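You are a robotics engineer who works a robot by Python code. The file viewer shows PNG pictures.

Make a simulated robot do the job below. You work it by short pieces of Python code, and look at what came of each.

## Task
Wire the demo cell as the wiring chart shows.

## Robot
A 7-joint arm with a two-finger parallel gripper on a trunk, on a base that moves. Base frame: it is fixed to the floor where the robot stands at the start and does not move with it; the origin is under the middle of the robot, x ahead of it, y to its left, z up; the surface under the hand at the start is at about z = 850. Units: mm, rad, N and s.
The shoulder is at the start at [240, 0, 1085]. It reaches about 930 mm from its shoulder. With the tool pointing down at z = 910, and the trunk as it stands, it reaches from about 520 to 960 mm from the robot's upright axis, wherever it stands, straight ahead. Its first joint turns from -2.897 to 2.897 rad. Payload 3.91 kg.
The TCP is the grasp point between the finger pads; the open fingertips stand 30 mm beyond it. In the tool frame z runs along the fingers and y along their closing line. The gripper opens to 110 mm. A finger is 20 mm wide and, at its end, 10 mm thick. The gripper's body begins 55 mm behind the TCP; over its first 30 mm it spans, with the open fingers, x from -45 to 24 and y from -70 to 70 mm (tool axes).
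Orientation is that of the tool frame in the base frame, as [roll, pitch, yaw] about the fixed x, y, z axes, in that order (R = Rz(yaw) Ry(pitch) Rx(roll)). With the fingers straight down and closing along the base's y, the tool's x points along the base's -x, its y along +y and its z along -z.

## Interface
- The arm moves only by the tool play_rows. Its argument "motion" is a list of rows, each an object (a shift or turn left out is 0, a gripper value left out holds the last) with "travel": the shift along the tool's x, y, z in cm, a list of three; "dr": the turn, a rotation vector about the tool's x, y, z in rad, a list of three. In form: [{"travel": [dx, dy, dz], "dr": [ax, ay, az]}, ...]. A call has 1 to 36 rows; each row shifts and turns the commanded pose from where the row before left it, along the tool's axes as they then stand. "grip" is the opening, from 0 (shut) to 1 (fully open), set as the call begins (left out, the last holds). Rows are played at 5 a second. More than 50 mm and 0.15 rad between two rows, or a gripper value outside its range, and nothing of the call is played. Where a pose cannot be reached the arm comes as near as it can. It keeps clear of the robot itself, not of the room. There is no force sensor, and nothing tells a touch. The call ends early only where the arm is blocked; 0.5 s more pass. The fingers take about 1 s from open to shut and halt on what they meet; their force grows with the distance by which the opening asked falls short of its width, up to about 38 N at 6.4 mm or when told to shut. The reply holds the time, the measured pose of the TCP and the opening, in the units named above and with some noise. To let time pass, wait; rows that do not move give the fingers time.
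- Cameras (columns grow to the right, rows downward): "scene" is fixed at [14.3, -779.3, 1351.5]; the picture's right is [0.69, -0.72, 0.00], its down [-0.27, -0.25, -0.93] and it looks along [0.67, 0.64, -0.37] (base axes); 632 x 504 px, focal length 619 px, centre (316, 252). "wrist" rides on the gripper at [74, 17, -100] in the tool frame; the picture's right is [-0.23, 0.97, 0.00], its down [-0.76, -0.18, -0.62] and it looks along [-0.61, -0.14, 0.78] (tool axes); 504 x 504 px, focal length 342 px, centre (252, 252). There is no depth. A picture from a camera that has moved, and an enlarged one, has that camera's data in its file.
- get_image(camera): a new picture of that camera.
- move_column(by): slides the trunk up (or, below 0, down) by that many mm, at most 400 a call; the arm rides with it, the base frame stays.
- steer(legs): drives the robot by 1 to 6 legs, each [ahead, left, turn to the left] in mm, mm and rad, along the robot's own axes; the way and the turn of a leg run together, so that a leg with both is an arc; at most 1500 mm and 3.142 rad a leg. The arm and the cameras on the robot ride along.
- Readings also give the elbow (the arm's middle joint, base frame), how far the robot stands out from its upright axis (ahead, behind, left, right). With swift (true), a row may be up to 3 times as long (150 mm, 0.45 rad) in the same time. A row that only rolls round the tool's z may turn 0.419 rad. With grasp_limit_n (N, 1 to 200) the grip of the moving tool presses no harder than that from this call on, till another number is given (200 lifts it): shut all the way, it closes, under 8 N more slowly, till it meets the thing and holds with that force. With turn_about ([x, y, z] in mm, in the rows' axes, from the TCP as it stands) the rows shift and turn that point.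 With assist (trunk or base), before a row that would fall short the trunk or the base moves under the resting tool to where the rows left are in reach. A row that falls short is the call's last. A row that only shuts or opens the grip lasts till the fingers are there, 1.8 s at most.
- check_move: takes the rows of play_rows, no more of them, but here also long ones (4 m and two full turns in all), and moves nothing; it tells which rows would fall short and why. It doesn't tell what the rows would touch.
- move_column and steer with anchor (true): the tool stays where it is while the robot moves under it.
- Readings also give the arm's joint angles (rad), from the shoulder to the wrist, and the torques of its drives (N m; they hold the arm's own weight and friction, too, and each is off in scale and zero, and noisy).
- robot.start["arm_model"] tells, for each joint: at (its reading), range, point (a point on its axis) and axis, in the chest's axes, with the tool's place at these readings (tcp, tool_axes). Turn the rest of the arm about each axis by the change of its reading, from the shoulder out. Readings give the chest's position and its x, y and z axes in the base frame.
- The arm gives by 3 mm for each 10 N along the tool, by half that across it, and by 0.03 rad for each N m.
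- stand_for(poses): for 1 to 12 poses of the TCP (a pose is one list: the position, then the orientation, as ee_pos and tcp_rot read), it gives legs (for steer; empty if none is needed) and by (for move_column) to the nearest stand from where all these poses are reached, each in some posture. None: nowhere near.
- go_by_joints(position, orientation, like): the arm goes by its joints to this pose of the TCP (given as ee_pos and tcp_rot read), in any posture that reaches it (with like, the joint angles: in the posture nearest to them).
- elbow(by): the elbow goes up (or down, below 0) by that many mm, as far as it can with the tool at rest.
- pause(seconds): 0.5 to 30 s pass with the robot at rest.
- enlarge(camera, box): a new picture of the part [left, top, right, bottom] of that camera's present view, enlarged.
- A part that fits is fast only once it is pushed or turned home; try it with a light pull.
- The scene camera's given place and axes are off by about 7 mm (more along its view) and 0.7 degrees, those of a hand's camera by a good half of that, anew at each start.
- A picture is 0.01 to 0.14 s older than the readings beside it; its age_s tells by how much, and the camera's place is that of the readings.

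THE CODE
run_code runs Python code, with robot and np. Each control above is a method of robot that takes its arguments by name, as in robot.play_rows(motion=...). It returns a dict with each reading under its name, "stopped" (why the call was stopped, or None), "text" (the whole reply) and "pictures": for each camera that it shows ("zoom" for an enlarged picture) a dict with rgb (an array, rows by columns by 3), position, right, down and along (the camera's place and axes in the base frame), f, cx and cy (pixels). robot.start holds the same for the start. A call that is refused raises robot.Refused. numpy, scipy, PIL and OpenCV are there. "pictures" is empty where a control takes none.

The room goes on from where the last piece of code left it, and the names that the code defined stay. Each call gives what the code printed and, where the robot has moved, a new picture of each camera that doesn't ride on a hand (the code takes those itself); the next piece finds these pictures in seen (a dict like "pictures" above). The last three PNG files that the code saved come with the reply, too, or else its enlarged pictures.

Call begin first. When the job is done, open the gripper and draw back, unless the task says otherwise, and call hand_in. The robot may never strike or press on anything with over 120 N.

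Request:
begin()

```text
The code runs in /workdir/runs/start0.
time: 0.0
ee_pos: [523.0, 125.9, 1223.2]
tcp_rot: [3.141, 0.0, 3.141]
grip_width: 110.0
joint angles: [0.756, 2.032, -0.846, 1.946, -0.815, 1.97, -1.613]
joint torques: [-1.03, 11.37, 4.35, -5.35, 0.18, 0.1, 0.15]
elbow: [486.5, -193.5, 1268.2]
trunk travel left (down, up): [-600.0, 82.0]
robot x, y, heading: [-3.3, 0.6, 0.002]
stands out: [578.0, 340.0, 340.0, 340.0]
chest position: [141.4, 0.3, 1085.0]
chest axes: [[1.0, 0.0, 0.0], [0.0, 1.0, 0.0], [0.0, 0.0, 1.0]]
at 0 s; pictures: scene
```

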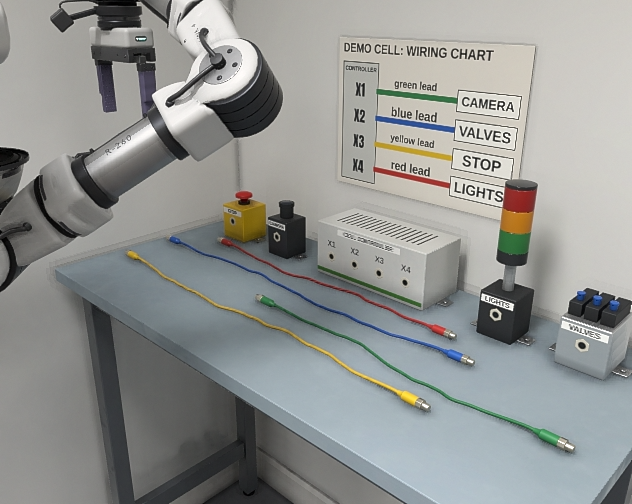

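```python
import pprint
for k,v in robot.start.items():
    if k!='pictures': print(k, v)
from PIL import Image
def save(p,name):
    Image.fromarray(np.array(p['rgb']).astype(np.uint8)).save(name)
r=robot.get_image(camera='wrist')
p=r['pictures']['wrist']
print({k:v for k,v in p.items() if k!='rgb'})
save(p,'w.png')
r=robot.enlarge(camera='scene',box=[320,20,560,230]); save(r['pictures']['zoom'],'z1.png')
r=robot.enlarge(camera='scene',box=[200,160,470,350]); save(r['pictures']['zoom'],'z2.png')
print({k:v for k,v in r['pictures']['zoom'].items() if k!='rgb'}, r['pictures']['zoom']['rgb'].shape)
```

```text
stopped None
text time: 0.0
ee_pos: [523.0, 125.9, 1223.2]
tcp_rot: [3.141, 0.0, 3.141]
grip_width: 110.0
joint angles: [0.756, 2.032, -0.846, 1.946, -0.815, 1.97, -1.613]
joint torques: [-1.03, 11.37, 4.35, -5.35, 0.18, 0.1, 0.15]
elbow: [486.5, -193.5, 1268.2]
trunk travel left (down, up): [-600.0, 82.0]
robot x, y, heading: [-3.3, 0.6, 0.002]
stands out: [578.0, 340.0, 340.0, 340.0]
chest position: [141.4, 0.3, 1085.0]
chest axes: [[1.0, 0.0, 0.0], [0.0, 1.0, 0.0], [0.0, 0.0, 1.0]]
time 0.0
ee_pos [523.0, 125.9, 1223.2]
tcp_rot [3.141, 0.0, 3.141]
grip_width 110.0
joint angles [0.756, 2.032, -0.846, 1.946, -0.815, 1.97, -1.613]
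joint torques [-1.03, 11.37, 4.35, -5.35, 0.18, 0.1, 0.15]
elbow [486.5, -193.5, 1268.2]
trunk travel left (down, up) [-600.0, 82.0]
robot x, y, heading [-3.3, 0.6, 0.002]
stands out [578.0, 340.0, 340.0, 340.0]
chest position [141.4, 0.3, 1085.0]
chest axes [[1.0, 0.0, 0.0], [0.0, 1.0, 0.0], [0.0, 0.0, 1.0]]
arm_model {'at': [0.75573, 2.03226, -0.84561, 1.94691, -0.81472, 1.96995, -1.61251], 'range': [[-2.86234, 2.86234], [-1.15192, 2.16421], [-2.56563, 2.56563], [0.03491, 2.56563], [-2.86234, 2.86234], [-2.00713, 2.00713], [-3.00197, 3.00197]], 'point': [[100.0, 0.0, 100.0], [100.0, 0.0, 0.0], [170.4, -66.3, 48.1], [345.1, -194.7, 181.3], [374.8, -99.1, 248.4], [384.1, 126.2, 343.5], [384.1, 126.2, 273.5]], 'axis': [[0.0, 0.0, -1.0], [-0.6858, -0.7278, 0.0], [0.6516, -0.6141, 0.4453], [-0.6974, -0.2541, 0.6701], [0.0382, 0.9205, 0.3888], [-0.9991, 0.0416, -0.0003], [0.0003, 0.0003, -1.0]], 'slides': [False, False, False, False, False, False, False], 'tcp': [384.2, 126.3, 138.5], 'tool_axes': [[-1.0, -0.0002, -0.0003], [-0.0002, 1.0, 0.0003], [0.0003, 0.0003, -1.0]]}
{'position': array([ 448.8,  145.5, 1324.6]), 'right': array([0.2278, 0.9737, 0.0014]), 'down': array([ 0.761 , -0.1789,  0.6236]), 'along': array([ 0.6075, -0.141 , -0.7817]), 'f': 342.2, 'cx': 252.0, 'cy': 252.0, 'age_s': 0.026}
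{'position': array([  14.3, -779.3, 1351.5]), 'right': array([ 0.6896, -0.7242,  0.    ]), 'down': array([-0.2659, -0.2532, -0.9301]), 'along': array([ 0.6736,  0.6414, -0.3672]), 'f': 1448.5, 'cx': 271.5, 'cy': 245.0, 'age_s': 0.054} (504, 632, 3)
at 0 s; pictures: w.png, z1.png, z2.png
```

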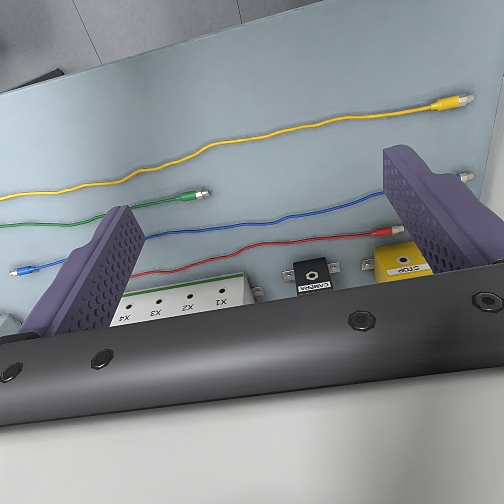

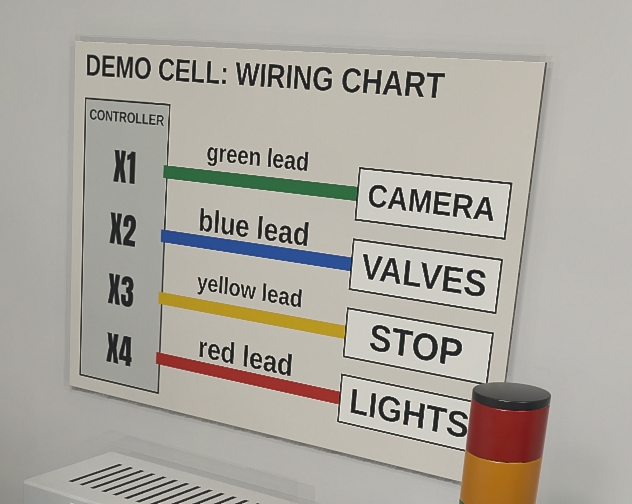

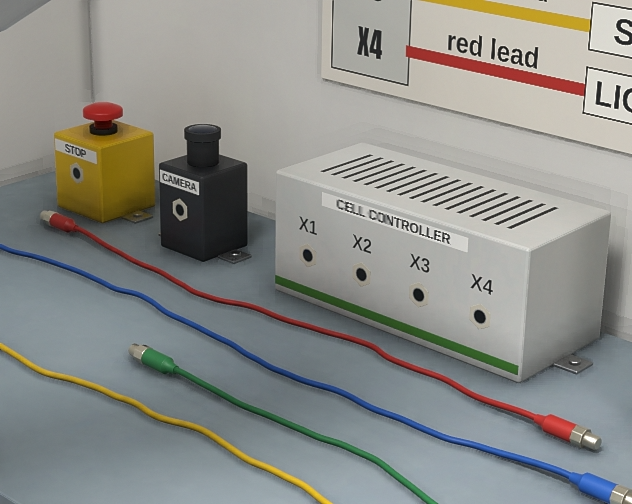

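```python
r=robot.enlarge(camera='scene',box=[390,310,495,420]); save(r['pictures']['zoom'],'z1.png')
r=robot.enlarge(camera='scene',box=[470,270,632,390]); save(r['pictures']['zoom'],'z2.png')
r=robot.enlarge(camera='wrist',box=[400,60,490,150]); save(r['pictures']['zoom'],'z3.png')
```

```text
at 0 s; pictures: z1.png, z2.png, z3.png
```

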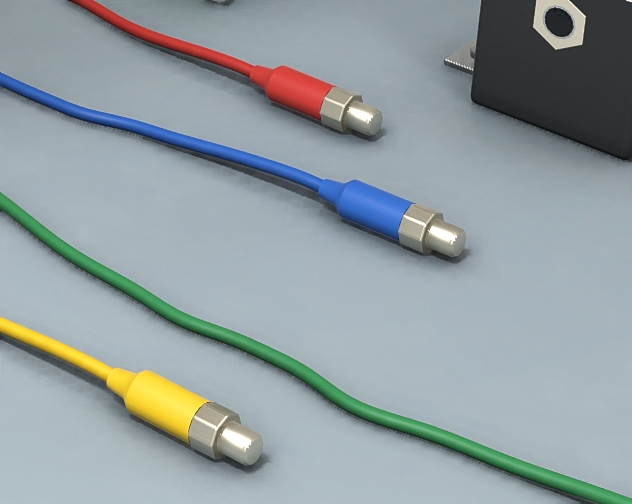

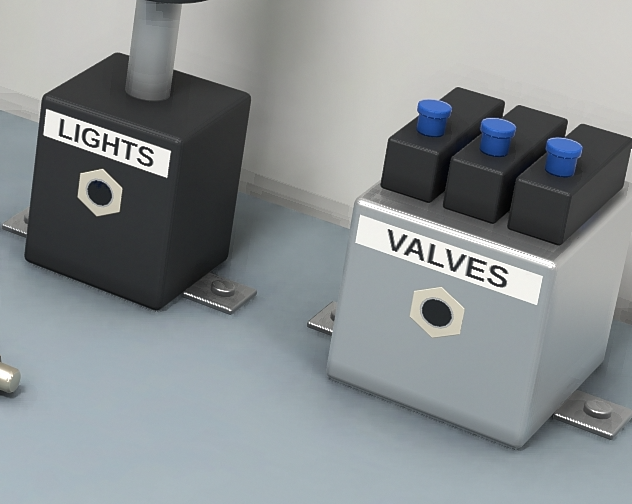

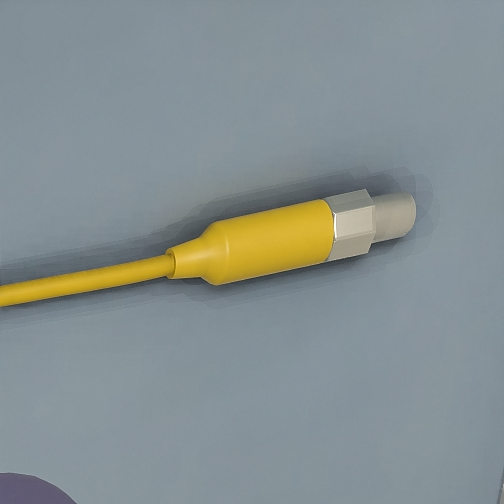

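```python
import cv2, time
from scipy.spatial.transform import Rotation as Rot
np.set_printoptions(precision=3,suppress=True,linewidth=160)
def ray(p,u,v):
    d=np.array(p['along'])+np.array(p['right'])*(u-p['cx'])/p['f']+np.array(p['down'])*(v-p['cy'])/p['f']
    return np.array(p['position'],float), d/np.linalg.norm(d)
def onz(p,u,v,z):
    o,d=ray(p,u,v); return o+d*(z-o[2])/d[2]
def onx(p,u,v,x):
    o,d=ray(p,u,v); return o+d*(x-o[0])/d[0]
def proj(p,P):
    q=np.array(P,float)-np.array(p['position']); a=q@np.array(p['along'])
    return np.stack([p['cx']+p['f']*(q@np.array(p['right']))/a, p['cy']+p['f']*(q@np.array(p['down']))/a],-1)
def tri(rays):
    A=np.zeros((3,3));b=np.zeros(3)
    for o,d in rays:
        M=np.eye(3)-np.outer(d,d);A+=M;b+=M@o
    P=np.linalg.solve(A,b)
    return P,[float(np.linalg.norm(np.cross(P-o,d))) for o,d in rays]
S=robot.get_image(camera='scene')['pictures']['scene']
W0=robot.get_image(camera='wrist')['pictures']['wrist']
for n,s,w in [('X1',(331,257),(221,291)),('X2',(354,264),(190,296)),('X3',(378,273),(159,301)),('X4',(405,283),(129,306)),('CAM',(277,237),(312,275)),('STOP',(233,221),(403,260)),('Ytip',(127,253),(473,99)),('Gtip',(256,297),(210,192)),('Rtip',(218,239),(403,230)),('Btip',(474,363),(9,273))]:
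    print(n,tri([ray(S,*s),ray(W0,*w)]))
for n,s in [('Y1',(133,256)),('Y2',(414,401)),('G1',(265,301)),('G2',(555,441)),('B1',(175,240)),('B2',(458,357)),('R1',(225,242)),('R2',(442,332))]:
    print(n,onz(S,*s,857))
for n,s in [('tab corner',(56,268)),('tab front',(400,492)),('ctrl bl',(318,281)),('ctrl br',(423,312)),('ctrl back',(456,297)),('lights bl',(476,334)),('lights br',(511,345)),('valves bl',(554,360)),('valves br',(603,379))]:
    print(n,onz(S,*s,850))
```

```text
X1 (array([865.589,  -8.998, 886.601]), [1.2842274369558262, 1.2842274369557214])
X2 (array([865.768, -68.141, 887.388]), [2.4639847907011188, 2.4639847907011387])
X3 (array([ 864.84 , -128.332,  887.054]), [2.006931308019276, 2.0069313080192805])
X4 (array([ 866.129, -189.662,  885.307]), [1.9099390170631874, 1.9099390170635175])
CAM (array([868.645, 154.921, 885.202]), [3.6598879341810675, 3.659887934181155])
STOP (array([870.1  , 307.853, 885.641]), [4.382432544256308, 4.382432544256531])
Ytip (array([640.296, 398.931, 847.985]), [5.424167868578802, 5.4241678685786185])
Gtip (array([690.04 ,  21.707, 848.325]), [2.7306616356762627, 2.7306616356763866])
Rtip (array([833.498, 318.788, 849.226]), [2.650593211909884, 2.6505932119099334])
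Btip (array([ 764.447, -393.836,  850.13 ]), [1.610323468215301, 1.6103234682152727])
Y1 [634.317 352.148 857.   ]
Y2 [ 615.561 -389.711  857.   ]
G1 [682.505 -15.384 857.   ]
G2 [ 666.312 -563.396  857.   ]
B1 [753.046 369.736 857.   ]
B2 [ 755.291 -372.18   857.   ]
R1 [823.774 276.612 857.   ]
R2 [ 805.223 -311.421  857.   ]
tab corner [497.506 424.481 850.   ]
tab front [ 471.808 -472.801  850.   ]
ctrl bl [824.153 -13.609 850.   ]
ctrl br [ 855.345 -240.258  850.   ]
ctrl back [ 948.8   -249.772  850.   ]
lights bl [ 849.368 -349.231  850.   ]
lights br [ 856.041 -408.227  850.   ]
valves bl [ 859.481 -477.499  850.   ]
valves br [ 857.965 -551.46   850.   ]
at 0 s; pictures: none, as the robot has not moved
```

```python
def Rof(rpy): return Rot.from_euler('xyz',rpy).as_matrix()
def rpyof(R): return Rot.from_matrix(R).as_euler('xyz')
R0=np.array([[-1.,0,0],[0,1,0],[0,0,-1]])
def Rt(yaw=0,tilt=0,roll=0):
    # yaw (deg) of 'forward' about z ; tilt (deg): fingers lean forward
    return Rot.from_euler('z',yaw,degrees=True).as_matrix()@Rot.from_euler('x',roll,degrees=True).as_matrix()@Rot.from_euler('y',-tilt,degrees=True).as_matrix()@R0
print(Rt(0,30))
st={'r':robot.start}
def cur():
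    r=st['r']; return np.array(r['ee_pos'],float),Rof(r['tcp_rot'])
def rows_to(p0,Ra,p1,Rb,step=40,rstep=0.12):
    rv=Rot.from_matrix(Ra.T@Rb).as_rotvec()
    n=int(max(1,np.ceil(np.linalg.norm(p1-p0)/step),np.ceil(np.linalg.norm(rv)/rstep)))
    rows=[];R=Ra.copy()
    for i in range(n):
        rows.append({'travel':(R.T@(p1-p0)/n/10).tolist(),'dr':(rv/n).tolist()})
        R=R@Rot.from_rotvec(rv/n).as_matrix()
    return rows
def chk(p,R):
    p0,Ra=cur()
    return robot.check_move(motion=rows_to(p0,Ra,np.array(p,float),R,200,0.6))['text']
for n,p,R in [('X1',(830,-9,910),Rt(0,20)),('STOP',(830,308,910),Rt(0,20)),('VAL',(830,-515,910),Rt(0,20)),('LIG',(830,-380,910),Rt(0,25)),('R1',(824,270,880),Rt(90,20)),('R2',(805,-300,880),Rt(-90,20)),('G2',(666,-550,880),Rt(-90,20)),('Y1',(634,340,880),Rt(90,20)),('G1',(682,-25,880),Rt(90,20)),('Y2',(615,-380,880),Rt(-90,20)),('B1',(753,360,880),Rt(90,20))]:
    print(n,chk(p,R))
```

```text
[[-0.866  0.     0.5  ]
 [ 0.     1.     0.   ]
 [-0.5    0.    -0.866]]
X1 every row is in reach
STOP every row is in reach
VAL would fall short: row 3, 4 (row 3: joint 7 at its end (1 is at the shoulder); short by 24.0 mm and 0.017 rad; no clear posture reaches the last pose from here; it does with the base 100.0 mm ahead and 0.0 to the left; it does with the tool turned by [-0.489, 0.0, -0.175] rad about the base axes; with assist the robot looks for a place from which the rows are in reach)
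LIG would fall short: row 4 (row 4: joint 7 at its end (1 is at the shoulder); short by 66.0 mm and 0.052 rad; another posture of the arm reaches the last pose; with assist the robot looks for a place from which the rows are in reach)
R1 would fall short: row 3 (row 3: joint 7 at its end (1 is at the shoulder); short by 140.0 mm and 0.471 rad; another posture of the arm reaches the last pose; with assist the robot looks for a place from which the rows are in reach)
R2 every row is in reach
G2 every row is in reach
Y1 would fall short: row 3 (row 3: joint 7 at its end (1 is at the shoulder); short by 34.0 mm and 0.122 rad; another posture of the arm reaches the last pose; with assist the robot looks for a place from which the rows are in reach)
G1 would fall short: row 2, 3 (row 2: joint 7 at its end (1 is at the shoulder); short by 6.0 mm and 0.017 rad; another posture of the arm reaches the last pose; with assist the robot looks for a place from which the rows are in reach)
Y2 every row is in reach
B1 would fall short: row 3 (row 3: joint 7 at its end (1 is at the shoulder); short by 99.0 mm and 0.332 rad; another posture of the arm reaches the last pose; with assist the robot looks for a place from which the rows are in reach)
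at 0 s; pictures: scene
```

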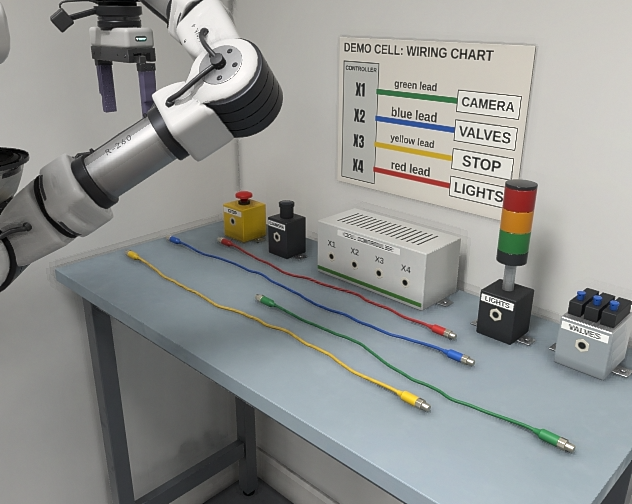

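```python
r=robot.enlarge(camera='scene',box=[20,0,200,140]); save(r['pictures']['zoom'],'z1.png')
r=robot.enlarge(camera='scene',box=[205,175,315,265]); save(r['pictures']['zoom'],'z2.png')
r=robot.enlarge(camera='wrist',box=[270,200,450,330]); save(r['pictures']['zoom'],'z3.png')
print(r.keys())
```

```text
dict_keys(['stopped', 'text', '2.80 times; it has an f, cx and cy of its own', 'pictures'])
at 0 s; pictures: z1.png, z2.png, z3.png
```

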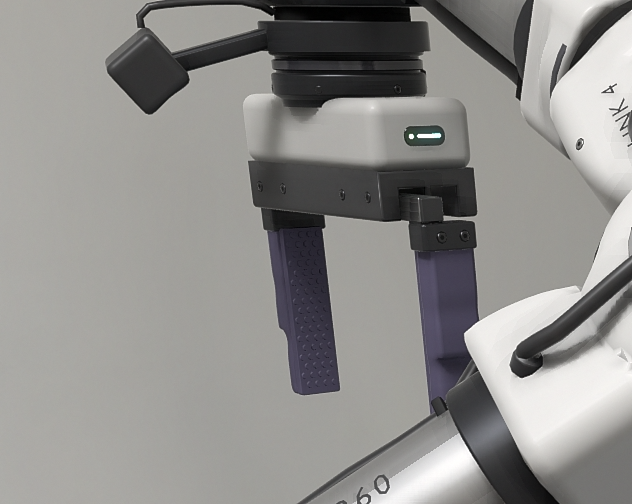

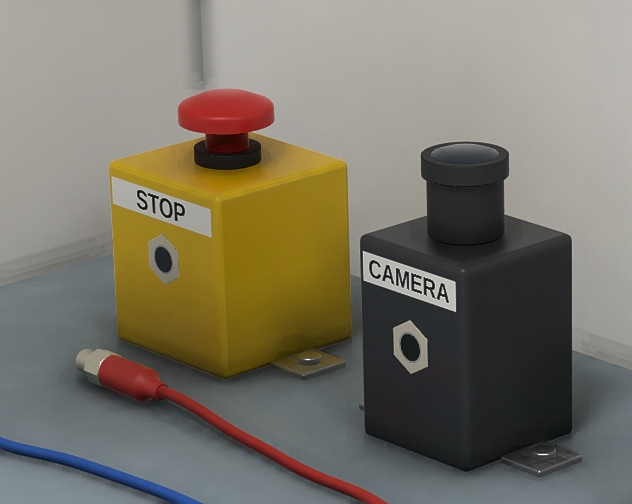

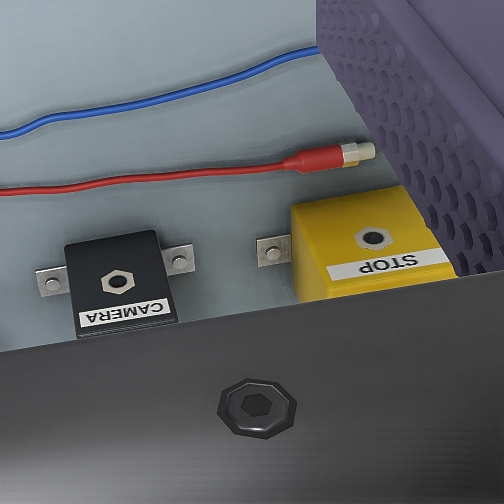

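```python
from scipy.optimize import least_squares
AM=robot.start['arm_model']
q0=np.array(AM['at']);PT=np.array(AM['point']);AX=np.array(AM['axis']);AX/=np.linalg.norm(AX,axis=1)[:,None]
RNG=np.array(AM['range']);T0p=np.array(AM['tcp']);T0R=np.array(AM['tool_axes']).T
def fk(q,chest=None,all=False):
    R=np.eye(3);t=np.zeros(3);pts=[]
    for i in range(7):
        pts.append(R@PT[i]+t)
        Ri=Rot.from_rotvec(AX[i]*(q[i]-q0[i])).as_matrix()
        t=t+R@(PT[i]-Ri@PT[i]);R=R@Ri
    c=np.array(st['r']['chest position']) if chest is None else np.array(chest)
    p=R@T0p+t+c
    if all: return p,R@T0R,np.array(pts)+c
    return p,R@T0R
print(fk(q0,all=True))
print(fk(np.zeros(7),all=True))
def ik(p,R,qi,chest=None,w=0.0):
    mid=RNG.mean(1);half=(RNG[:,1]-RNG[:,0])/2
    def f(q):
        a,b=fk(q,chest)
        return np.r_[(a-p),300*Rot.from_matrix(b@R.T).as_rotvec(),w*((q-mid)/half)**3,0.05*(q-qi)]
    s=least_squares(f,np.clip(qi,RNG[:,0]+1e-3,RNG[:,1]-1e-3),bounds=(RNG[:,0],RNG[:,1]),max_nfev=60)
    return s.x,np.linalg.norm(s.fun[:6])
rng=np.random.default_rng(0)
for k in range(14):
    q,e=ik(np.array([780,-80,920.]),Rt(0,20),rng.uniform(RNG[:,0],RNG[:,1]),w=1.0)
    if e<1: print(q,fk(q,all=True)[2][3])
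```

```text
(array([ 525.6,  126.6, 1223.5]), array([[-1., -0.,  0.],
       [-0.,  1.,  0.],
       [-0.,  0., -1.]]), array([[ 241.4,    0.3, 1185. ],
       [ 241.4,    0.3, 1085. ],
       [ 311.8,  -66. , 1133.1],
       [ 486.5, -194.4, 1266.3],
       [ 516.2,  -98.8, 1333.4],
       [ 525.5,  126.5, 1428.5],
       [ 525.5,  126.5, 1358.5]]))
(array([241.509,   0.261, 160.044]), array([[-1., -0., -0.],
       [-0.,  1., -0.],
       [ 0., -0., -1.]]), array([[ 241.4  ,    0.3  , 1185.   ],
       [ 241.4  ,    0.3  , 1085.   ],
       [ 241.41 ,    0.327,  976.993],
       [ 276.707,    0.267,  724.995],
       [ 241.397,    0.297,  609.769],
       [ 241.453,    0.234,  365.044],
       [ 241.467,    0.209,  295.044]]))
[ 1.118  1.553 -1.487  1.901  1.334 -1.408  0.793] [ 430.664 -307.953 1081.591]
[ 2.483 -1.119 -2.011  1.9   -0.911 -1.903 -0.911] [522.19  177.282 941.173]
[-0.782  1.65   1.556  1.901  1.808  1.41   1.996] [ 520.776  228.258 1113.834]
[-0.781  1.595  1.517  1.9   -1.296 -1.462 -1.132] [ 521.869  228.492 1095.621]
[ 1.095  1.398 -1.372  1.9   -1.915  1.559 -2.394] [ 435.068 -300.231 1029.989]
[ 1.122  1.623 -1.536  1.9   -1.76   1.341 -2.334] [ 429.292 -308.165 1104.947]
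[ 1.122  1.625 -1.538  1.9   -1.759  1.339 -2.334] [ 429.257 -308.143 1105.613]
[ 1.08   1.331 -1.32   1.901  1.176 -1.623  0.723] [ 437.392 -293.833 1008.024]
[ 1.122  1.624 -1.538  1.9   -1.759  1.339 -2.334] [ 429.261 -308.146 1105.521]
at 0 s; pictures: none, as the robot has not moved
```

```python
qA=np.array([1.118,1.553,-1.487,1.901,1.334,-1.408,0.793])
ch=np.array([141.4+50,-100,1085+40])
for n,p,R in [('X1',(830,-9,910),Rt(0,15)),('STOP',(830,308,910),Rt(0,15)),('VAL',(830,-515,910),Rt(0,15)),('LIG',(830,-380,910),Rt(0,15)),('R1',(824,270,880),Rt(90,15)),('R2',(805,-300,880),Rt(-90,15)),('G2',(666,-550,880),Rt(-90,15)),('Y1',(634,340,880),Rt(90,15)),('G1',(682,-25,880),Rt(90,15)),('Y2',(615,-380,880),Rt(-90,15)),('B1',(753,360,880),Rt(90,15)),('hi',(640,-50,1150),Rt(0,15))]:
    q,e=ik(np.array(p,float),R,qA,chest=ch,w=1.0)
    print(n,round(e,2),q,fk(q,ch,all=True)[2][3])
q,e=ik(np.array([620,-20,1130.]),Rt(0,15),qA,w=1.0);print(q,e)
for s in np.linspace(0,1,11):
    p,R,pts=fk(q0+(q-q0)*s,all=True);print(p,R[:,2],pts[3],pts[5])
qgo=q
```

```text
X1 0.0 [ 0.732  1.543 -1.593  1.833  1.303 -1.439  1.119] [ 582.726 -314.171 1114.401]
STOP 0.0 [-0.099  1.528 -1.556  1.199  1.273 -1.499  1.307] [ 645.825  -29.18  1110.175]
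VAL 0.0 [ 1.286  1.439 -1.419  1.172  1.424 -1.398 -0.133] [ 425.419 -433.351 1082.947]
LIG 0.0 [ 1.303  1.463 -1.505  1.564  1.396 -1.382  0.258] [ 420.072 -436.118 1088.664]
R1 0.0 [ 0.096  1.398 -1.463  1.27   1.479 -1.381 -0.418] [ 648.439  -99.133 1066.91 ]
R2 0.0 [ 1.105  1.597 -1.714  1.668  1.362 -1.567  2.147] [ 484.232 -406.018 1129.525]
G2 0.0 [ 1.624  1.539 -1.659  1.62   1.272 -1.487  1.592] [ 307.468 -461.081 1110.355]
Y1 0.0 [ 0.027  1.421 -1.563  1.737  1.388 -1.344  0.14 ] [ 648.237  -74.484 1071.444]
G1 0.0 [ 1.045  1.453 -1.645  2.185  1.542 -1.34  -0.439] [ 501.122 -391.306 1080.175]
Y2 0.0 [ 1.686  1.621 -1.732  2.172  1.29  -1.535  2.08 ] [ 284.497 -461.456 1137.405]
B1 0.0 [-0.078  1.396 -1.465  1.294  1.43  -1.367 -0.218] [ 642.776  -37.395 1066.115]
hi 0.0 [ 1.069  1.876 -0.997  2.252  1.923 -1.72   1.295] [ 479.694 -381.771 1251.5  ]
[ 1.228  1.871 -0.996  2.143  1.921 -1.723  1.039] 0.00296143951086765
[ 525.6  126.6 1223.5] [ 0.  0. -1.] [ 486.5 -194.4 1266.3] [ 525.5  126.5 1428.5]
[ 481.723  186.478 1234.308] [-0.255  0.357 -0.898] [ 479.416 -207.705 1260.881] [ 534.01   113.209 1418.489]
[ 453.06   235.099 1282.839] [-0.432  0.662 -0.613] [ 471.552 -220.707 1255.406] [ 541.599   99.418 1408.444]
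[ 459.889  264.189 1351.663] [-0.431  0.873 -0.228] [ 462.923 -233.356 1249.876] [ 548.24    85.199 1398.374]
[ 508.044  268.814 1413.635] [-0.224  0.967  0.124] [ 453.549 -245.607 1244.294] [ 553.908   70.625 1388.289]
[ 585.782  248.527 1442.464] [0.133 0.94  0.314] [ 443.451 -257.413 1238.66 ] [ 558.585   55.771 1378.198]
[ 667.858  207.507 1423.363] [0.515 0.813 0.27 ] [ 432.654 -268.729 1232.977] [ 562.259   40.711 1368.109]
[ 725.275  153.234 1359.285] [0.782 0.623 0.006] [ 421.184 -279.514 1227.245] [ 564.921   25.522 1358.034]
[ 736.76    93.893 1270.074] [ 0.83   0.407 -0.38 ] [ 409.072 -289.725 1221.468] [ 566.572   10.279 1347.982]
[ 697.263   35.484 1184.738] [ 0.634  0.197 -0.748] [ 396.35  -299.323 1215.646] [ 567.214   -4.943 1337.963]
[ 620.001  -20.    1129.999] [ 0.259  0.    -0.966] [ 383.054 -308.27  1209.781] [ 566.857  -20.07  1327.991]
at 0 s; pictures: none, as the robot has not moved
```

```python
def upd(r,show=True):
    if 'ee_pos' in r: st['r']=r
    if r.get('stopped'): print('STOPPED',r['stopped'])
    if show: print('t',r.get('time'),'pos',r.get('ee_pos'),'rot',r.get('tcp_rot'),'g',r.get('grip_width'),'q',r.get('joint angles'),'elb',r.get('elbow'))
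    return r
try:
    r=upd(robot.go_by_joints(position=[620,-20,1130],orientation=rpyof(Rt(0,15)).tolist(),like=qgo.tolist()))
    print(r['text'])
except robot.Refused as e: print('refused',e)
```

```text
t 5.5 pos [619.2, -20.6, 1130.2] rot [3.14, 0.264, -3.14] g 110.0 q [1.208, 1.848, -0.983, 2.136, 1.908, -1.752, 1.044] elb [387.1, -309.8, 1198.9]
time: 5.5
ee_pos: [619.2, -20.6, 1130.2]
tcp_rot: [3.14, 0.264, -3.14]
grip_width: 110.0
joint angles: [1.208, 1.848, -0.983, 2.136, 1.908, -1.752, 1.044]
joint torques: [-1.45, 12.61, 5.54, -4.05, -0.15, 0.24, 0.07]
elbow: [387.1, -309.8, 1198.9]
trunk travel left (down, up): [-600.0, 82.0]
robot x, y, heading: [-3.3, 0.6, 0.002]
stands out: [648.0, 340.0, 340.0, 374.0]
chest position: [139.7, -0.1, 1082.6]
chest axes: [[1.0, 0.0, 0.0001], [0.0, 1.0, 0.0], [-0.0001, 0.0, 1.0]]
at 6 s; pictures: scene
```

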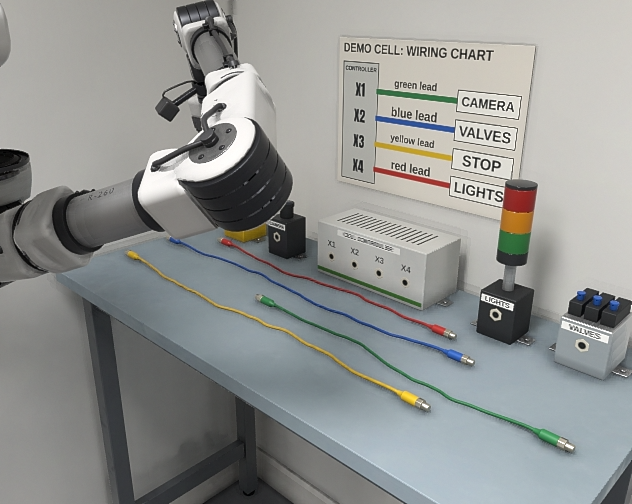

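```python
r=upd(robot.move_column(by=50))
r=upd(robot.steer(legs=[[55,-100,0]]))
print(r['text'])
def wpic(name=None):
    r=robot.get_image(camera='wrist');p=r['pictures']['wrist']
    if name: save(p,name)
    return p
p=wpic('w.png')
for i in range(6):
    r=robot.pause(seconds=0.5);print(r['ee_pos'],r['tcp_rot'],r['robot x, y, heading'], r['grip_width'])
    p=wpic();print(p['position'],p['along'])
```

```text
t 6.6 pos [620.1, -20.3, 1180.0] rot [3.14, 0.264, -3.139] g 110.0 q [1.203, 1.836, -0.979, 2.138, 1.899, -1.763, 1.047] elb [392.2, -309.4, 1247.0]
t 8.3 pos [677.1, -118.6, 1179.9] rot [3.14, 0.264, -3.14] g 110.0 q [1.203, 1.836, -0.979, 2.138, 1.899, -1.763, 1.047] elb [444.8, -405.6, 1247.5]
time: 8.3
ee_pos: [677.1, -118.6, 1179.9]
tcp_rot: [3.14, 0.264, -3.14]
grip_width: 110.0
joint angles: [1.203, 1.836, -0.979, 2.138, 1.899, -1.763, 1.047]
joint torques: [-1.62, 12.92, 5.45, -4.35, -0.12, 0.25, 0.11]
elbow: [444.8, -405.6, 1247.5]
trunk travel left (down, up): [-649.0, 33.0]
robot x, y, heading: [54.1, -99.3, 0.002]
stands out: [648.0, 340.0, 340.0, 374.0]
chest position: [195.1, -98.1, 1133.4]
chest axes: [[1.0, -0.0001, -0.0002], [0.0001, 1.0, 0.0003], [0.0002, -0.0003, 1.0]]
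[677.0, -118.6, 1180.1] [-3.141, 0.264, -3.139] [54.2, -99.6, 0.002] 110.0
[ 578.6 -100.3 1259. ] [ 0.791 -0.14  -0.596]
[677.1, -118.7, 1180.1] [-3.141, 0.264, -3.139] [54.2, -99.6, 0.002] 110.0
[ 578.6 -100.3 1259. ] [ 0.791 -0.14  -0.596]
[677.1, -118.7, 1180.1] [-3.141, 0.264, -3.139] [54.2, -99.6, 0.002] 110.0
[ 578.7 -100.3 1259. ] [ 0.791 -0.14  -0.596]
[677.1, -118.7, 1180.1] [-3.141, 0.264, -3.139] [54.2, -99.6, 0.002] 110.0
[ 578.7 -100.3 1259. ] [ 0.791 -0.14  -0.596]
[677.1, -118.7, 1180.1] [-3.141, 0.264, -3.139] [54.2, -99.6, 0.002] 110.0
[ 578.6 -100.3 1259. ] [ 0.791 -0.14  -0.596]
[677.1, -118.7, 1180.2] [-3.141, 0.264, -3.139] [54.2, -99.6, 0.002] 110.0
[ 578.6 -100.3 1259. ] [ 0.791 -0.14  -0.596]
at 11 s; pictures: scene, w.png
```

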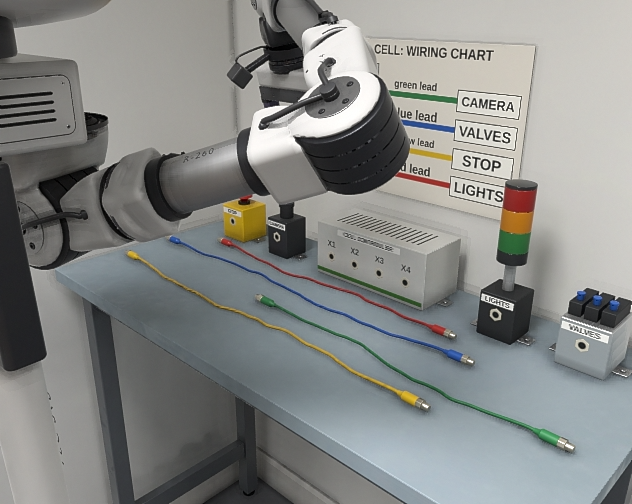

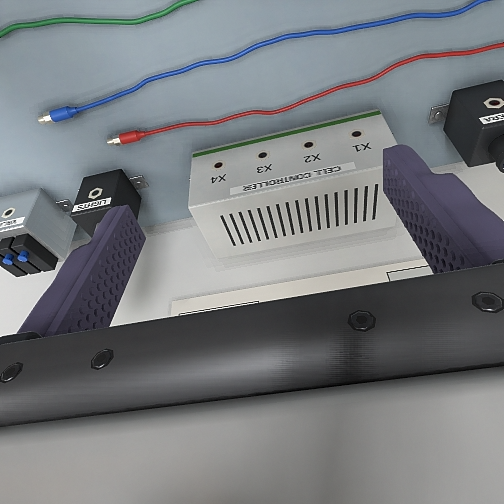

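```python
def goto(p,R,grip=None,step=40,rstep=0.12,show=True,**kw):
    p0,Ra=cur()
    rows=rows_to(p0,Ra,np.array(p,float),R,step,rstep)
    r=None
    for i in range(0,len(rows),36):
        a=dict(motion=rows[i:i+36],**kw)
        if grip is not None: a['grip']=grip
        r=upd(robot.play_rows(**a),show=False)
        if r.get('stopped'): break
    p1,R1=cur()
    if show: print('t',r['time'],'pos',p1,'err',p1-np.array(p),'rerr',Rot.from_matrix(R1@R.T).as_rotvec(),'g',r['grip_width'],'q',r['joint angles'],'elb',r['elbow'])
    return r
def zoom(cam,c,half):
    W,H=(504,504) if cam=='wrist' else (632,504)
    hx=half*W/H
    x=float(np.clip(c[0],hx,W-hx));y=float(np.clip(c[1],half,H-half))
    return robot.enlarge(camera=cam,box=[int(round(x-hx)),int(round(y-half)),int(round(x+hx)),int(round(y+half))])['pictures']['zoom']
SOCK={'X1':np.array([865.6,-9,886.6]),'X2':np.array([865.6,-68.5,886.6]),'X3':np.array([865.6,-128.5,886.6]),'X4':np.array([865.6,-189,886.6]),'CAM':np.array([866,155,886.]),'STOP':np.array([867,308,886.]),'LIG':np.array([865,-375,886.]),'VAL':np.array([865,-510,886.])}
r=goto((770,-100,990),Rt(0,30))
print(r['text'])
p=wpic('w.png')
z=zoom('wrist',proj(p,SOCK['X2']),42);save(z,'z1.png')
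print({k:v for k,v in z.items() if k!='rgb'})
```

```text
t 13.1 pos [ 768.3 -100.4  989.8] err [-1.7 -0.4 -0.2] rerr [-0.002 -0.001  0.001] g 110.0 q [1.133, 1.614, -1.473, 2.257, 1.189, -1.4, 1.157] elb [476.8, -409.4, 1145.4]
time: 13.1
ee_pos: [768.3, -100.4, 989.8]
tcp_rot: [-3.139, 0.525, -3.139]
grip_width: 110.0
joint angles: [1.133, 1.614, -1.473, 2.257, 1.189, -1.4, 1.157]
joint torques: [-1.43, 13.43, 6.76, -1.51, -0.45, 0.47, 0.12]
elbow: [476.8, -409.4, 1145.4]
joints allow a turn about the tool's z of: [2.269, -4.363]
trunk travel left (down, up): [-649.0, 33.0]
robot x, y, heading: [54.3, -99.6, 0.002]
stands out: [736.0, 340.0, 340.0, 373.0]
chest position: [194.3, -98.7, 1127.4]
chest axes: [[1.0, -0.0001, 0.0], [0.0001, 1.0, -0.0001], [0.0, 0.0001, 1.0]]
{'position': array([ 653.6,  -79.4, 1040.6]), 'right': array([0.194, 0.975, 0.109]), 'down': array([ 0.347, -0.172,  0.922]), 'along': array([ 0.918, -0.141, -0.371]), 'f': 2053.4, 'cx': -36.0, 'cy': 828.0, 'age_s': 0.044}
at 13 s; pictures: scene, w.png, z1.png
```

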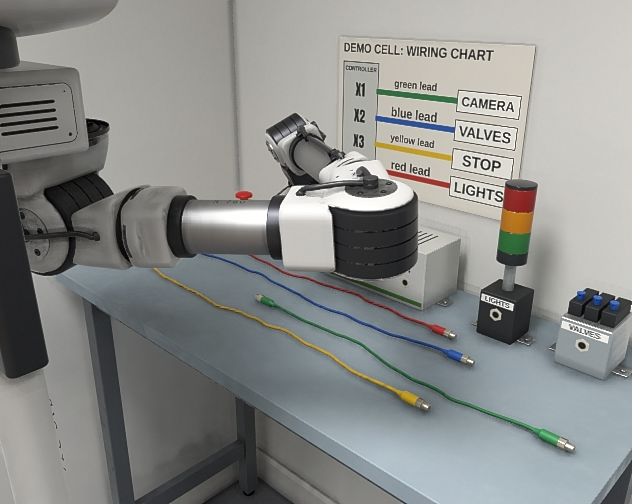

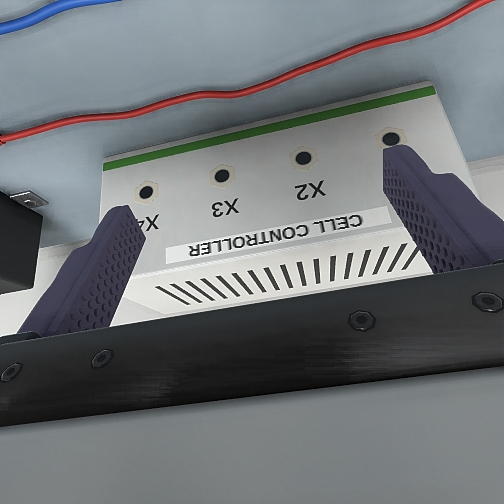

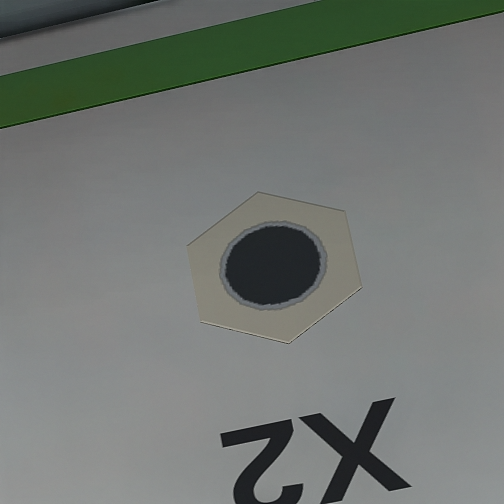

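```python
from scipy import ndimage as ndi
OBS=[]
def meta(p): return {k:(np.array(v,float) if k in('position','right','down','along') else v) for k,v in p.items() if k!='rgb'}
def det_sock(z,P,dbg=None):
    g=np.array(z['rgb']).astype(np.float32); g=cv2.GaussianBlur(g.max(2) if False else g.mean(2),(0,0),1.0)
    c=proj(z,P); d=np.linalg.norm(P-z['position']); rad=6*z['f']/((P-z['position'])@z['along'])
    best=None
    for th in (25,35,45,55,65,80):
        lab,n=ndi.label(g<th)
        for i,sl in enumerate(ndi.find_objects(lab)):
            m=(lab==i+1) if (sl[0].stop-sl[0].start)>rad*0.6 else None
            if m is None: continue
            a=m.sum()
            if not(0.3*np.pi*rad**2<a<1.5*np.pi*rad**2): continue
            cs,_=cv2.findContours(m.astype(np.uint8),cv2.RETR_EXTERNAL,cv2.CHAIN_APPROX_NONE)
            ct=max(cs,key=len)[:,0,:].astype(float)+0.5
            Q=np.array([onx(z,u,v,P[0]) for u,v in ct])[:,1:]
            A=np.c_[2*Q,np.ones(len(Q))];s=np.linalg.lstsq(A,(Q**2).sum(1),rcond=None)[0]
            R=np.sqrt(s[2]+s[0]**2+s[1]**2);res=np.std(np.linalg.norm(Q-s[:2],axis=1)-R)
            off=np.linalg.norm(s[:2]-P[1:])
            if off<22 and 4.8<R<7.2 and res<0.25 and (best is None or res<best[0]):
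                best=(res,R,proj(z,[P[0],s[0],s[1]]),th)
    return best
def visible(p,P,m=12):
    u,v=proj(p,P); return (P-p['position'])@p['along']>0 and m<u<504-m and m<v<330-0.17*u-m
def obs_socks(names):
    p=wpic()
    for n in names:
        P=SOCK[n]
        if not visible(p,P): continue
        z=zoom('wrist',proj(p,P),42); b=det_sock(z,P)
        if b is None: print('  ',n,'none'); continue
        OBS.append((n,meta(z),b[2],b[1])); print('  ',n,'res %.3f R %.2f th %d'%(b[0],b[1],b[3]),onx(z,*b[2],P[0]))
    return p
CT=['X1','X2','X3','X4']
obs_socks(CT)
for pos,R in [((790,-60,950),Rt(0,15)),((790,-160,950),Rt(0,15)),((780,-200,960),Rt(35,20)),((780,-20,960),Rt(-30,20)),((700,-100,950),Rt(0,35))]:
    goto(pos,R); obs_socks(CT)
p=wpic('w.png')
```

```text
X1 res 0.071 R 5.63 th 80 [865.6    -4.431 888.922]
   X2 res 0.074 R 5.50 th 55 [865.6   -66.247 889.351]
   X3 res 0.072 R 5.63 th 80 [ 865.6   -127.8    889.746]
   X4 res 0.070 R 5.53 th 80 [ 865.6   -189.084  890.169]
t 14.1 pos [789.3 -58.8 950.4] err [-0.7  1.2  0.4] rerr [-0.001  0.004  0.001] g 110.0 q [0.92, 1.573, -1.543, 2.018, 1.354, -1.478, 1.103] elb [540.6, -362.9, 1139.6]
   X1 res 0.068 R 5.58 th 55 [865.6    -6.003 887.289]
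   X2 res 0.071 R 5.70 th 80 [865.6   -68.531 887.482]
   X3 res 0.071 R 5.65 th 80 [ 865.6   -130.727  887.627]
   X4 none
t 15.2 pos [ 788.8 -161.7  950.7] err [-1.2 -1.7  0.7] rerr [0.001 0.002 0.002] g 110.0 q [1.147, 1.562, -1.541, 2.005, 1.379, -1.429, 0.867] elb [473.5, -412.5, 1134.6]
   X2 none
   X3 res 0.071 R 5.55 th 55 [ 865.6   -127.374  885.464]
   X4 res 0.069 R 5.59 th 65 [ 865.6   -189.537  885.744]
t 16.8 pos [ 779.5 -199.7  960.3] err [-0.5  0.3  0.3] rerr [ 0.002 -0.002 -0.006] g 110.0 q [1.312, 1.508, -1.485, 1.993, 1.524, -1.323, 0.073] elb [419.7, -436.9, 1118.4]
   X2 res 0.079 R 5.60 th 65 [865.6   -58.79  888.053]
   X3 res 0.076 R 5.67 th 80 [ 865.6   -121.829  888.219]
   X4 res 0.070 R 5.55 th 55 [ 865.6   -184.48   888.432]
t 19.3 pos [780.6 -19.2 960.3] err [0.6 0.8 0.3] rerr [-0.001 -0.003  0.006] g 110.0 q [0.754, 1.618, -1.536, 2.03, 1.286, -1.658, 1.778] elb [580.9, -317.6, 1147.1]
   X1 res 0.067 R 5.57 th 55 [865.6   -10.923 886.214]
   X2 res 0.069 R 5.64 th 80 [865.6   -72.909 886.764]
   X3 res 0.074 R 5.61 th 80 [ 865.6   -134.549  887.253]
   X4 res 0.093 R 5.49 th 80 [ 865.6   -195.809  887.773]
t 20.8 pos [ 700.8 -100.2  948.2] err [ 0.8 -0.2 -1.8] rerr [ 0.    -0.    -0.003] g 110.0 q [1.257, 1.616, -1.662, 2.515, 0.927, -1.319, 1.367] elb [436.7, -428.2, 1148.3]
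   X1 res 0.067 R 5.52 th 80 [865.6    -5.832 891.738]
   X2 res 0.064 R 5.41 th 65 [865.6   -66.971 891.866]
   X3 res 0.065 R 5.35 th 55 [ 865.6   -127.93   891.945]
   X4 res 0.065 R 5.37 th 55 [ 865.6   -188.672  892.085]
at 21 s; pictures: scene, w.png
```

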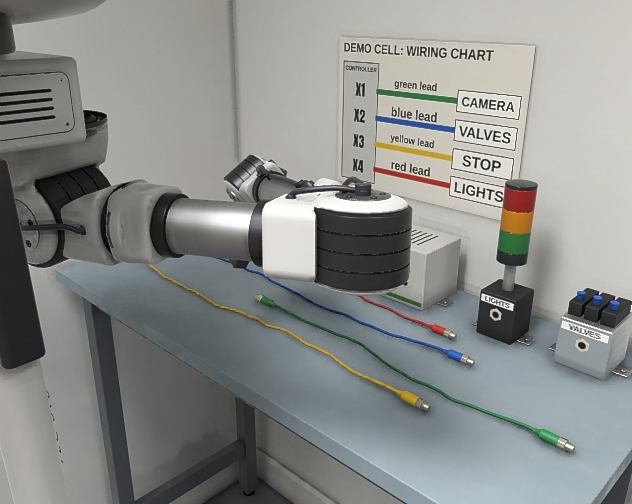

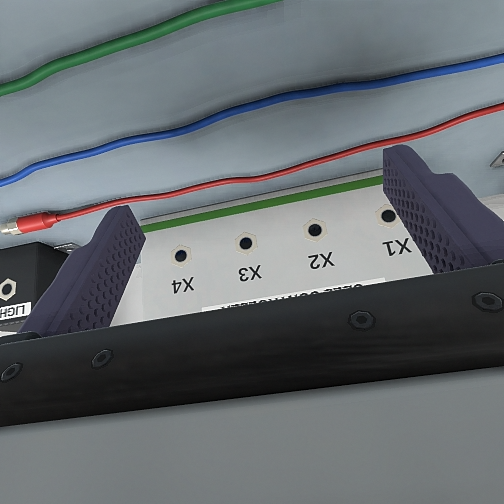

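```python
CAL=np.zeros(6)
def corr(p,c=None):
    c=CAL if c is None else c
    M=np.array([p['right'],p['down'],p['along']],float).T
    U,_,Vt=np.linalg.svd(M);M=U@Vt
    M2=M@Rot.from_rotvec(c[3:6]).as_matrix()
    q=dict(p);q['position']=np.array(p['position'])+M@c[:3];q['right'],q['down'],q['along']=M2.T
    return q
def ba(obs,show=True):
    names=sorted(set(o[0] for o in obs))
    def f(x):
        res=[]
        for n,m,uv,_ in obs:
            i=names.index(n);P=x[6+3*i:9+3*i];q=corr(m,x[:6])
            d=(P-q['position'])@q['along']
            res+=list((proj(q,P)-uv)*d/q['f'])
        return np.r_[res,x[:3]*0.02,x[3:6]*10]
    s=least_squares(f,np.r_[CAL,np.concatenate([SOCK[n] for n in names])],loss='soft_l1',f_scale=0.3)
    res=s.fun[:-6].reshape(-1,2)
    cov=np.linalg.inv(s.jac.T@s.jac)*np.mean(res**2)
    if show:
        print('cal',s.x[:3],s.x[3:6]*1000,'sd',np.sqrt(np.diag(cov))[:3],np.sqrt(np.diag(cov))[3:6]*1000,'rms',res.std())
        for i,n in enumerate(names): print(n,s.x[6+3*i:9+3*i],np.sqrt(np.diag(cov))[6+3*i:9+3*i])
    return s.x[:6],{n:s.x[6+3*i:9+3*i] for i,n in enumerate(names)},res
c,P,res=ba(OBS)
for o,e in zip(OBS,res): print(o[0],e)
```

```text
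cal [ 3.561  3.301 -4.498] [  3.468 -10.656   0.371] sd [1.859 2.081 1.222] [5.891 6.153 7.268] rms 0.38278326050503864
X1 [857.019  -6.002 897.322] [0.949 0.988 3.161]
X2 [857.307 -65.893 897.206] [0.614 1.035 3.064]
X3 [ 857.613 -126.232  896.943] [0.748 1.078 2.902]
X4 [ 858.043 -186.434  896.735] [0.742 1.146 2.944]
X1 [-0.521  0.217]
X2 [-0.46   0.138]
X3 [-0.588  0.011]
X4 [-0.262 -0.116]
X1 [-0.047 -0.357]
X2 [ 0.175 -0.361]
X3 [ 0.202 -0.396]
X3 [0.616 1.044]
X4 [0.217 1.115]
X2 [-0.096  0.024]
X3 [-0.241 -0.118]
X4 [-0.072 -0.119]
X1 [0.046 0.044]
X2 [-0.102  0.12 ]
X3 [-0.309  0.165]
X4 [-0.122  0.096]
X1 [ 0.85  -0.005]
X2 [ 0.696 -0.025]
X3 [ 0.312 -0.089]
X4 [ 0.304 -0.191]
at 21 s; pictures: none, as the robot has not moved
```

```python
CAL=c; SOCK.update(P)
def obs_socks(names,store=True,pr=True):
    p=wpic();out={}
    for n in names:
        P=SOCK[n]
        if not visible(corr(p),P): continue
        z=zoom('wrist',proj(corr(p),P),42); zc=corr(z); b=det_sock(zc,P)
        if b is None:
            if pr: print('  ',n,'none')
            continue
        if store: OBS.append((n,meta(z),b[2],b[1]))
        out[n]=onx(zc,*b[2],P[0])
        if pr: print('  ',n,'res %.3f R %.2f th %d'%(b[0],b[1],b[3]),out[n]-P)
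    return out
def wait(s=0.5): return upd(robot.pause(seconds=s),show=False)
OBS_old=OBS;OBS=[]
base=np.array([780,-100,960.])
for d in [(0,60,0),(0,-60,0),(0,0,50),(-50,0,0)]:
    goto(base+d,Rt(0,15),show=False);goto(base,Rt(0,15))
    obs_socks(['X2','X3'],store=False);wait(1.0);print('  after',cur()[0]);obs_socks(['X2','X3'])
```

```text
t 22.6 pos [780.1 -99.5 961. ] err [0.1 0.5 1. ] rerr [ 0.002 -0.     0.006] g 110.0 q [1.033, 1.646, -1.55, 2.054, 1.422, -1.417, 1.035] elb [507.4, -387.1, 1165.1]
   X2 res 0.066 R 5.40 th 65 [ 0.    -1.569  0.537]
   X3 res 0.067 R 5.49 th 80 [ 0.    -1.094  0.654]
  after [780.2 -99.  961.1]
   X2 res 0.064 R 5.49 th 80 [ 0.    -0.236  0.102]
   X3 res 0.063 R 5.34 th 55 [0.    0.357 0.265]
t 25.3 pos [780.5 -97.  958.6] err [ 0.5  3.  -1.4] rerr [-0.001 -0.001  0.   ] g 110.0 q [1.03, 1.66, -1.545, 2.053, 1.435, -1.417, 1.042] elb [508.4, -388.4, 1161.4]
   X2 res 0.065 R 5.49 th 80 [ 0.    -0.384 -0.671]
   X3 res 0.062 R 5.45 th 65 [ 0.    -0.327 -0.44 ]
  after [780.7 -98.9 957. ]
   X2 res 0.065 R 5.52 th 80 [ 0.    -0.739 -0.631]
   X3 res 0.069 R 5.48 th 80 [ 0.    -0.665 -0.615]
t 27.9 pos [ 779.8 -100.   959.7] err [-0.2  0.  -0.3] rerr [-0.004  0.006  0.002] g 110.0 q [1.028, 1.639, -1.557, 2.053, 1.414, -1.422, 1.04] elb [510.3, -388.5, 1162.6]
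   X2 res 0.065 R 5.35 th 55 [0.    0.333 0.592]
   X3 res 0.064 R 5.35 th 55 [0.    0.57  0.782]
  after [779.2 -99.7 959.3]
   X2 res 0.065 R 5.50 th 80 [ 0.     0.338 -0.248]
   X3 res 0.065 R 5.44 th 65 [0.    0.609 0.012]
t 30.7 pos [ 777.9 -100.9  959.3] err [-2.1 -0.9 -0.7] rerr [ 0.004  0.001 -0.005] g 110.0 q [1.037, 1.658, -1.555, 2.058, 1.433, -1.408, 1.049] elb [507.3, -391.0, 1160.9]
   X2 res 0.065 R 5.45 th 80 [ 0.    -0.931  1.219]
   X3 res 0.064 R 5.49 th 80 [ 0.    -0.477  1.343]
  after [ 777.6 -101.1  959.3]
   X2 res 0.066 R 5.50 th 80 [ 0.    -0.938  0.87 ]
   X3 res 0.067 R 5.42 th 65 [ 0.    -0.478  1.   ]
at 32 s; pictures: scene, 113_zoom.png, 116_zoom.png, 117_zoom.png
```

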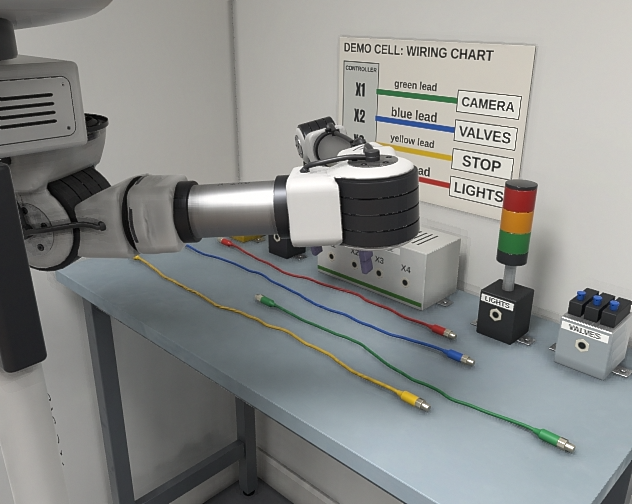

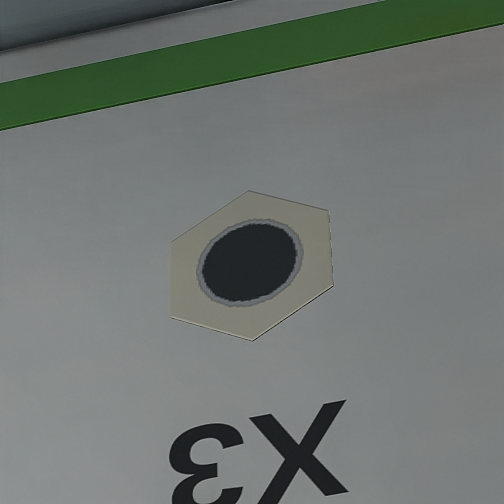

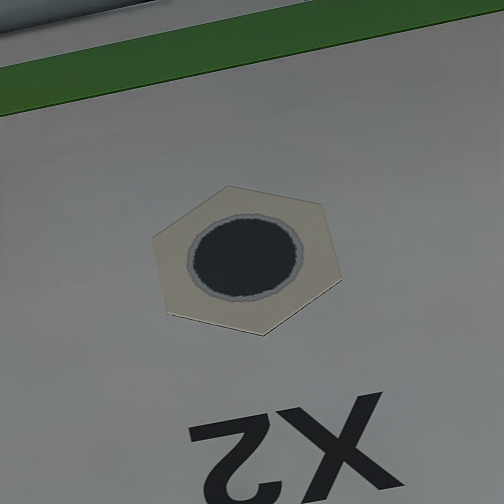

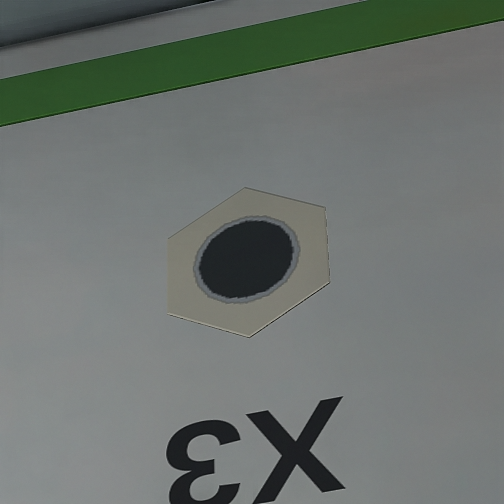

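```python
for n in ['CAM','STOP','LIG','VAL']: SOCK[n][0]=858;SOCK[n][2]=897
SOCK['LIG'][1]=-375;SOCK['VAL'][1]=-510
VIEWS={}
def view(tag,pos,R,names=None):
    goto(pos,R);wait(0.8);obs_socks(names or list(SOCK));VIEWS[tag]=wpic(tag+'.png')
view('r1',(740,-260,990),Rt(-45,15))
view('r2',(730,-440,1000),Rt(0,30))
view('r3',(770,-380,970),Rt(0,15))
```

```text
t 33.5 pos [ 739.8 -258.   991.6] err [-0.2  2.   1.6] rerr [-0.002  0.003  0.001] g 110.0 q [1.33, 1.7, -1.513, 2.063, 1.452, -1.55, 1.524] elb [415.6, -435.7, 1188.3]
   X4 res 0.062 R 5.44 th 80 [0.    0.316 2.193]
   LIG res 0.076 R 5.17 th 65 [ 0.    10.863  1.956]
t 36.1 pos [ 730.3 -440.6  997.7] err [ 0.3 -0.6 -2.3] rerr [ 0.006 -0.005  0.003] g 110.0 q [1.738, 1.517, -1.442, 1.888, 1.487, -1.187, 0.155] elb [270.6, -460.2, 1126.2]
   LIG res 0.065 R 5.40 th 80 [ 0.     6.951 -1.173]
   VAL res 0.070 R 5.38 th 65 [ 0.     0.974 -1.011]
t 37.9 pos [ 771.6 -379.9  970.5] err [1.6 0.1 0.5] rerr [-0.001  0.006  0.   ] g 110.0 q [1.471, 1.628, -1.52, 1.772, 1.559, -1.365, 0.309] elb [365.6, -452.7, 1152.7]
   LIG res 0.068 R 5.36 th 65 [ 0.     8.436 -1.388]
   VAL none
at 39 s; pictures: scene, r1.png, r2.png, r3.png
```

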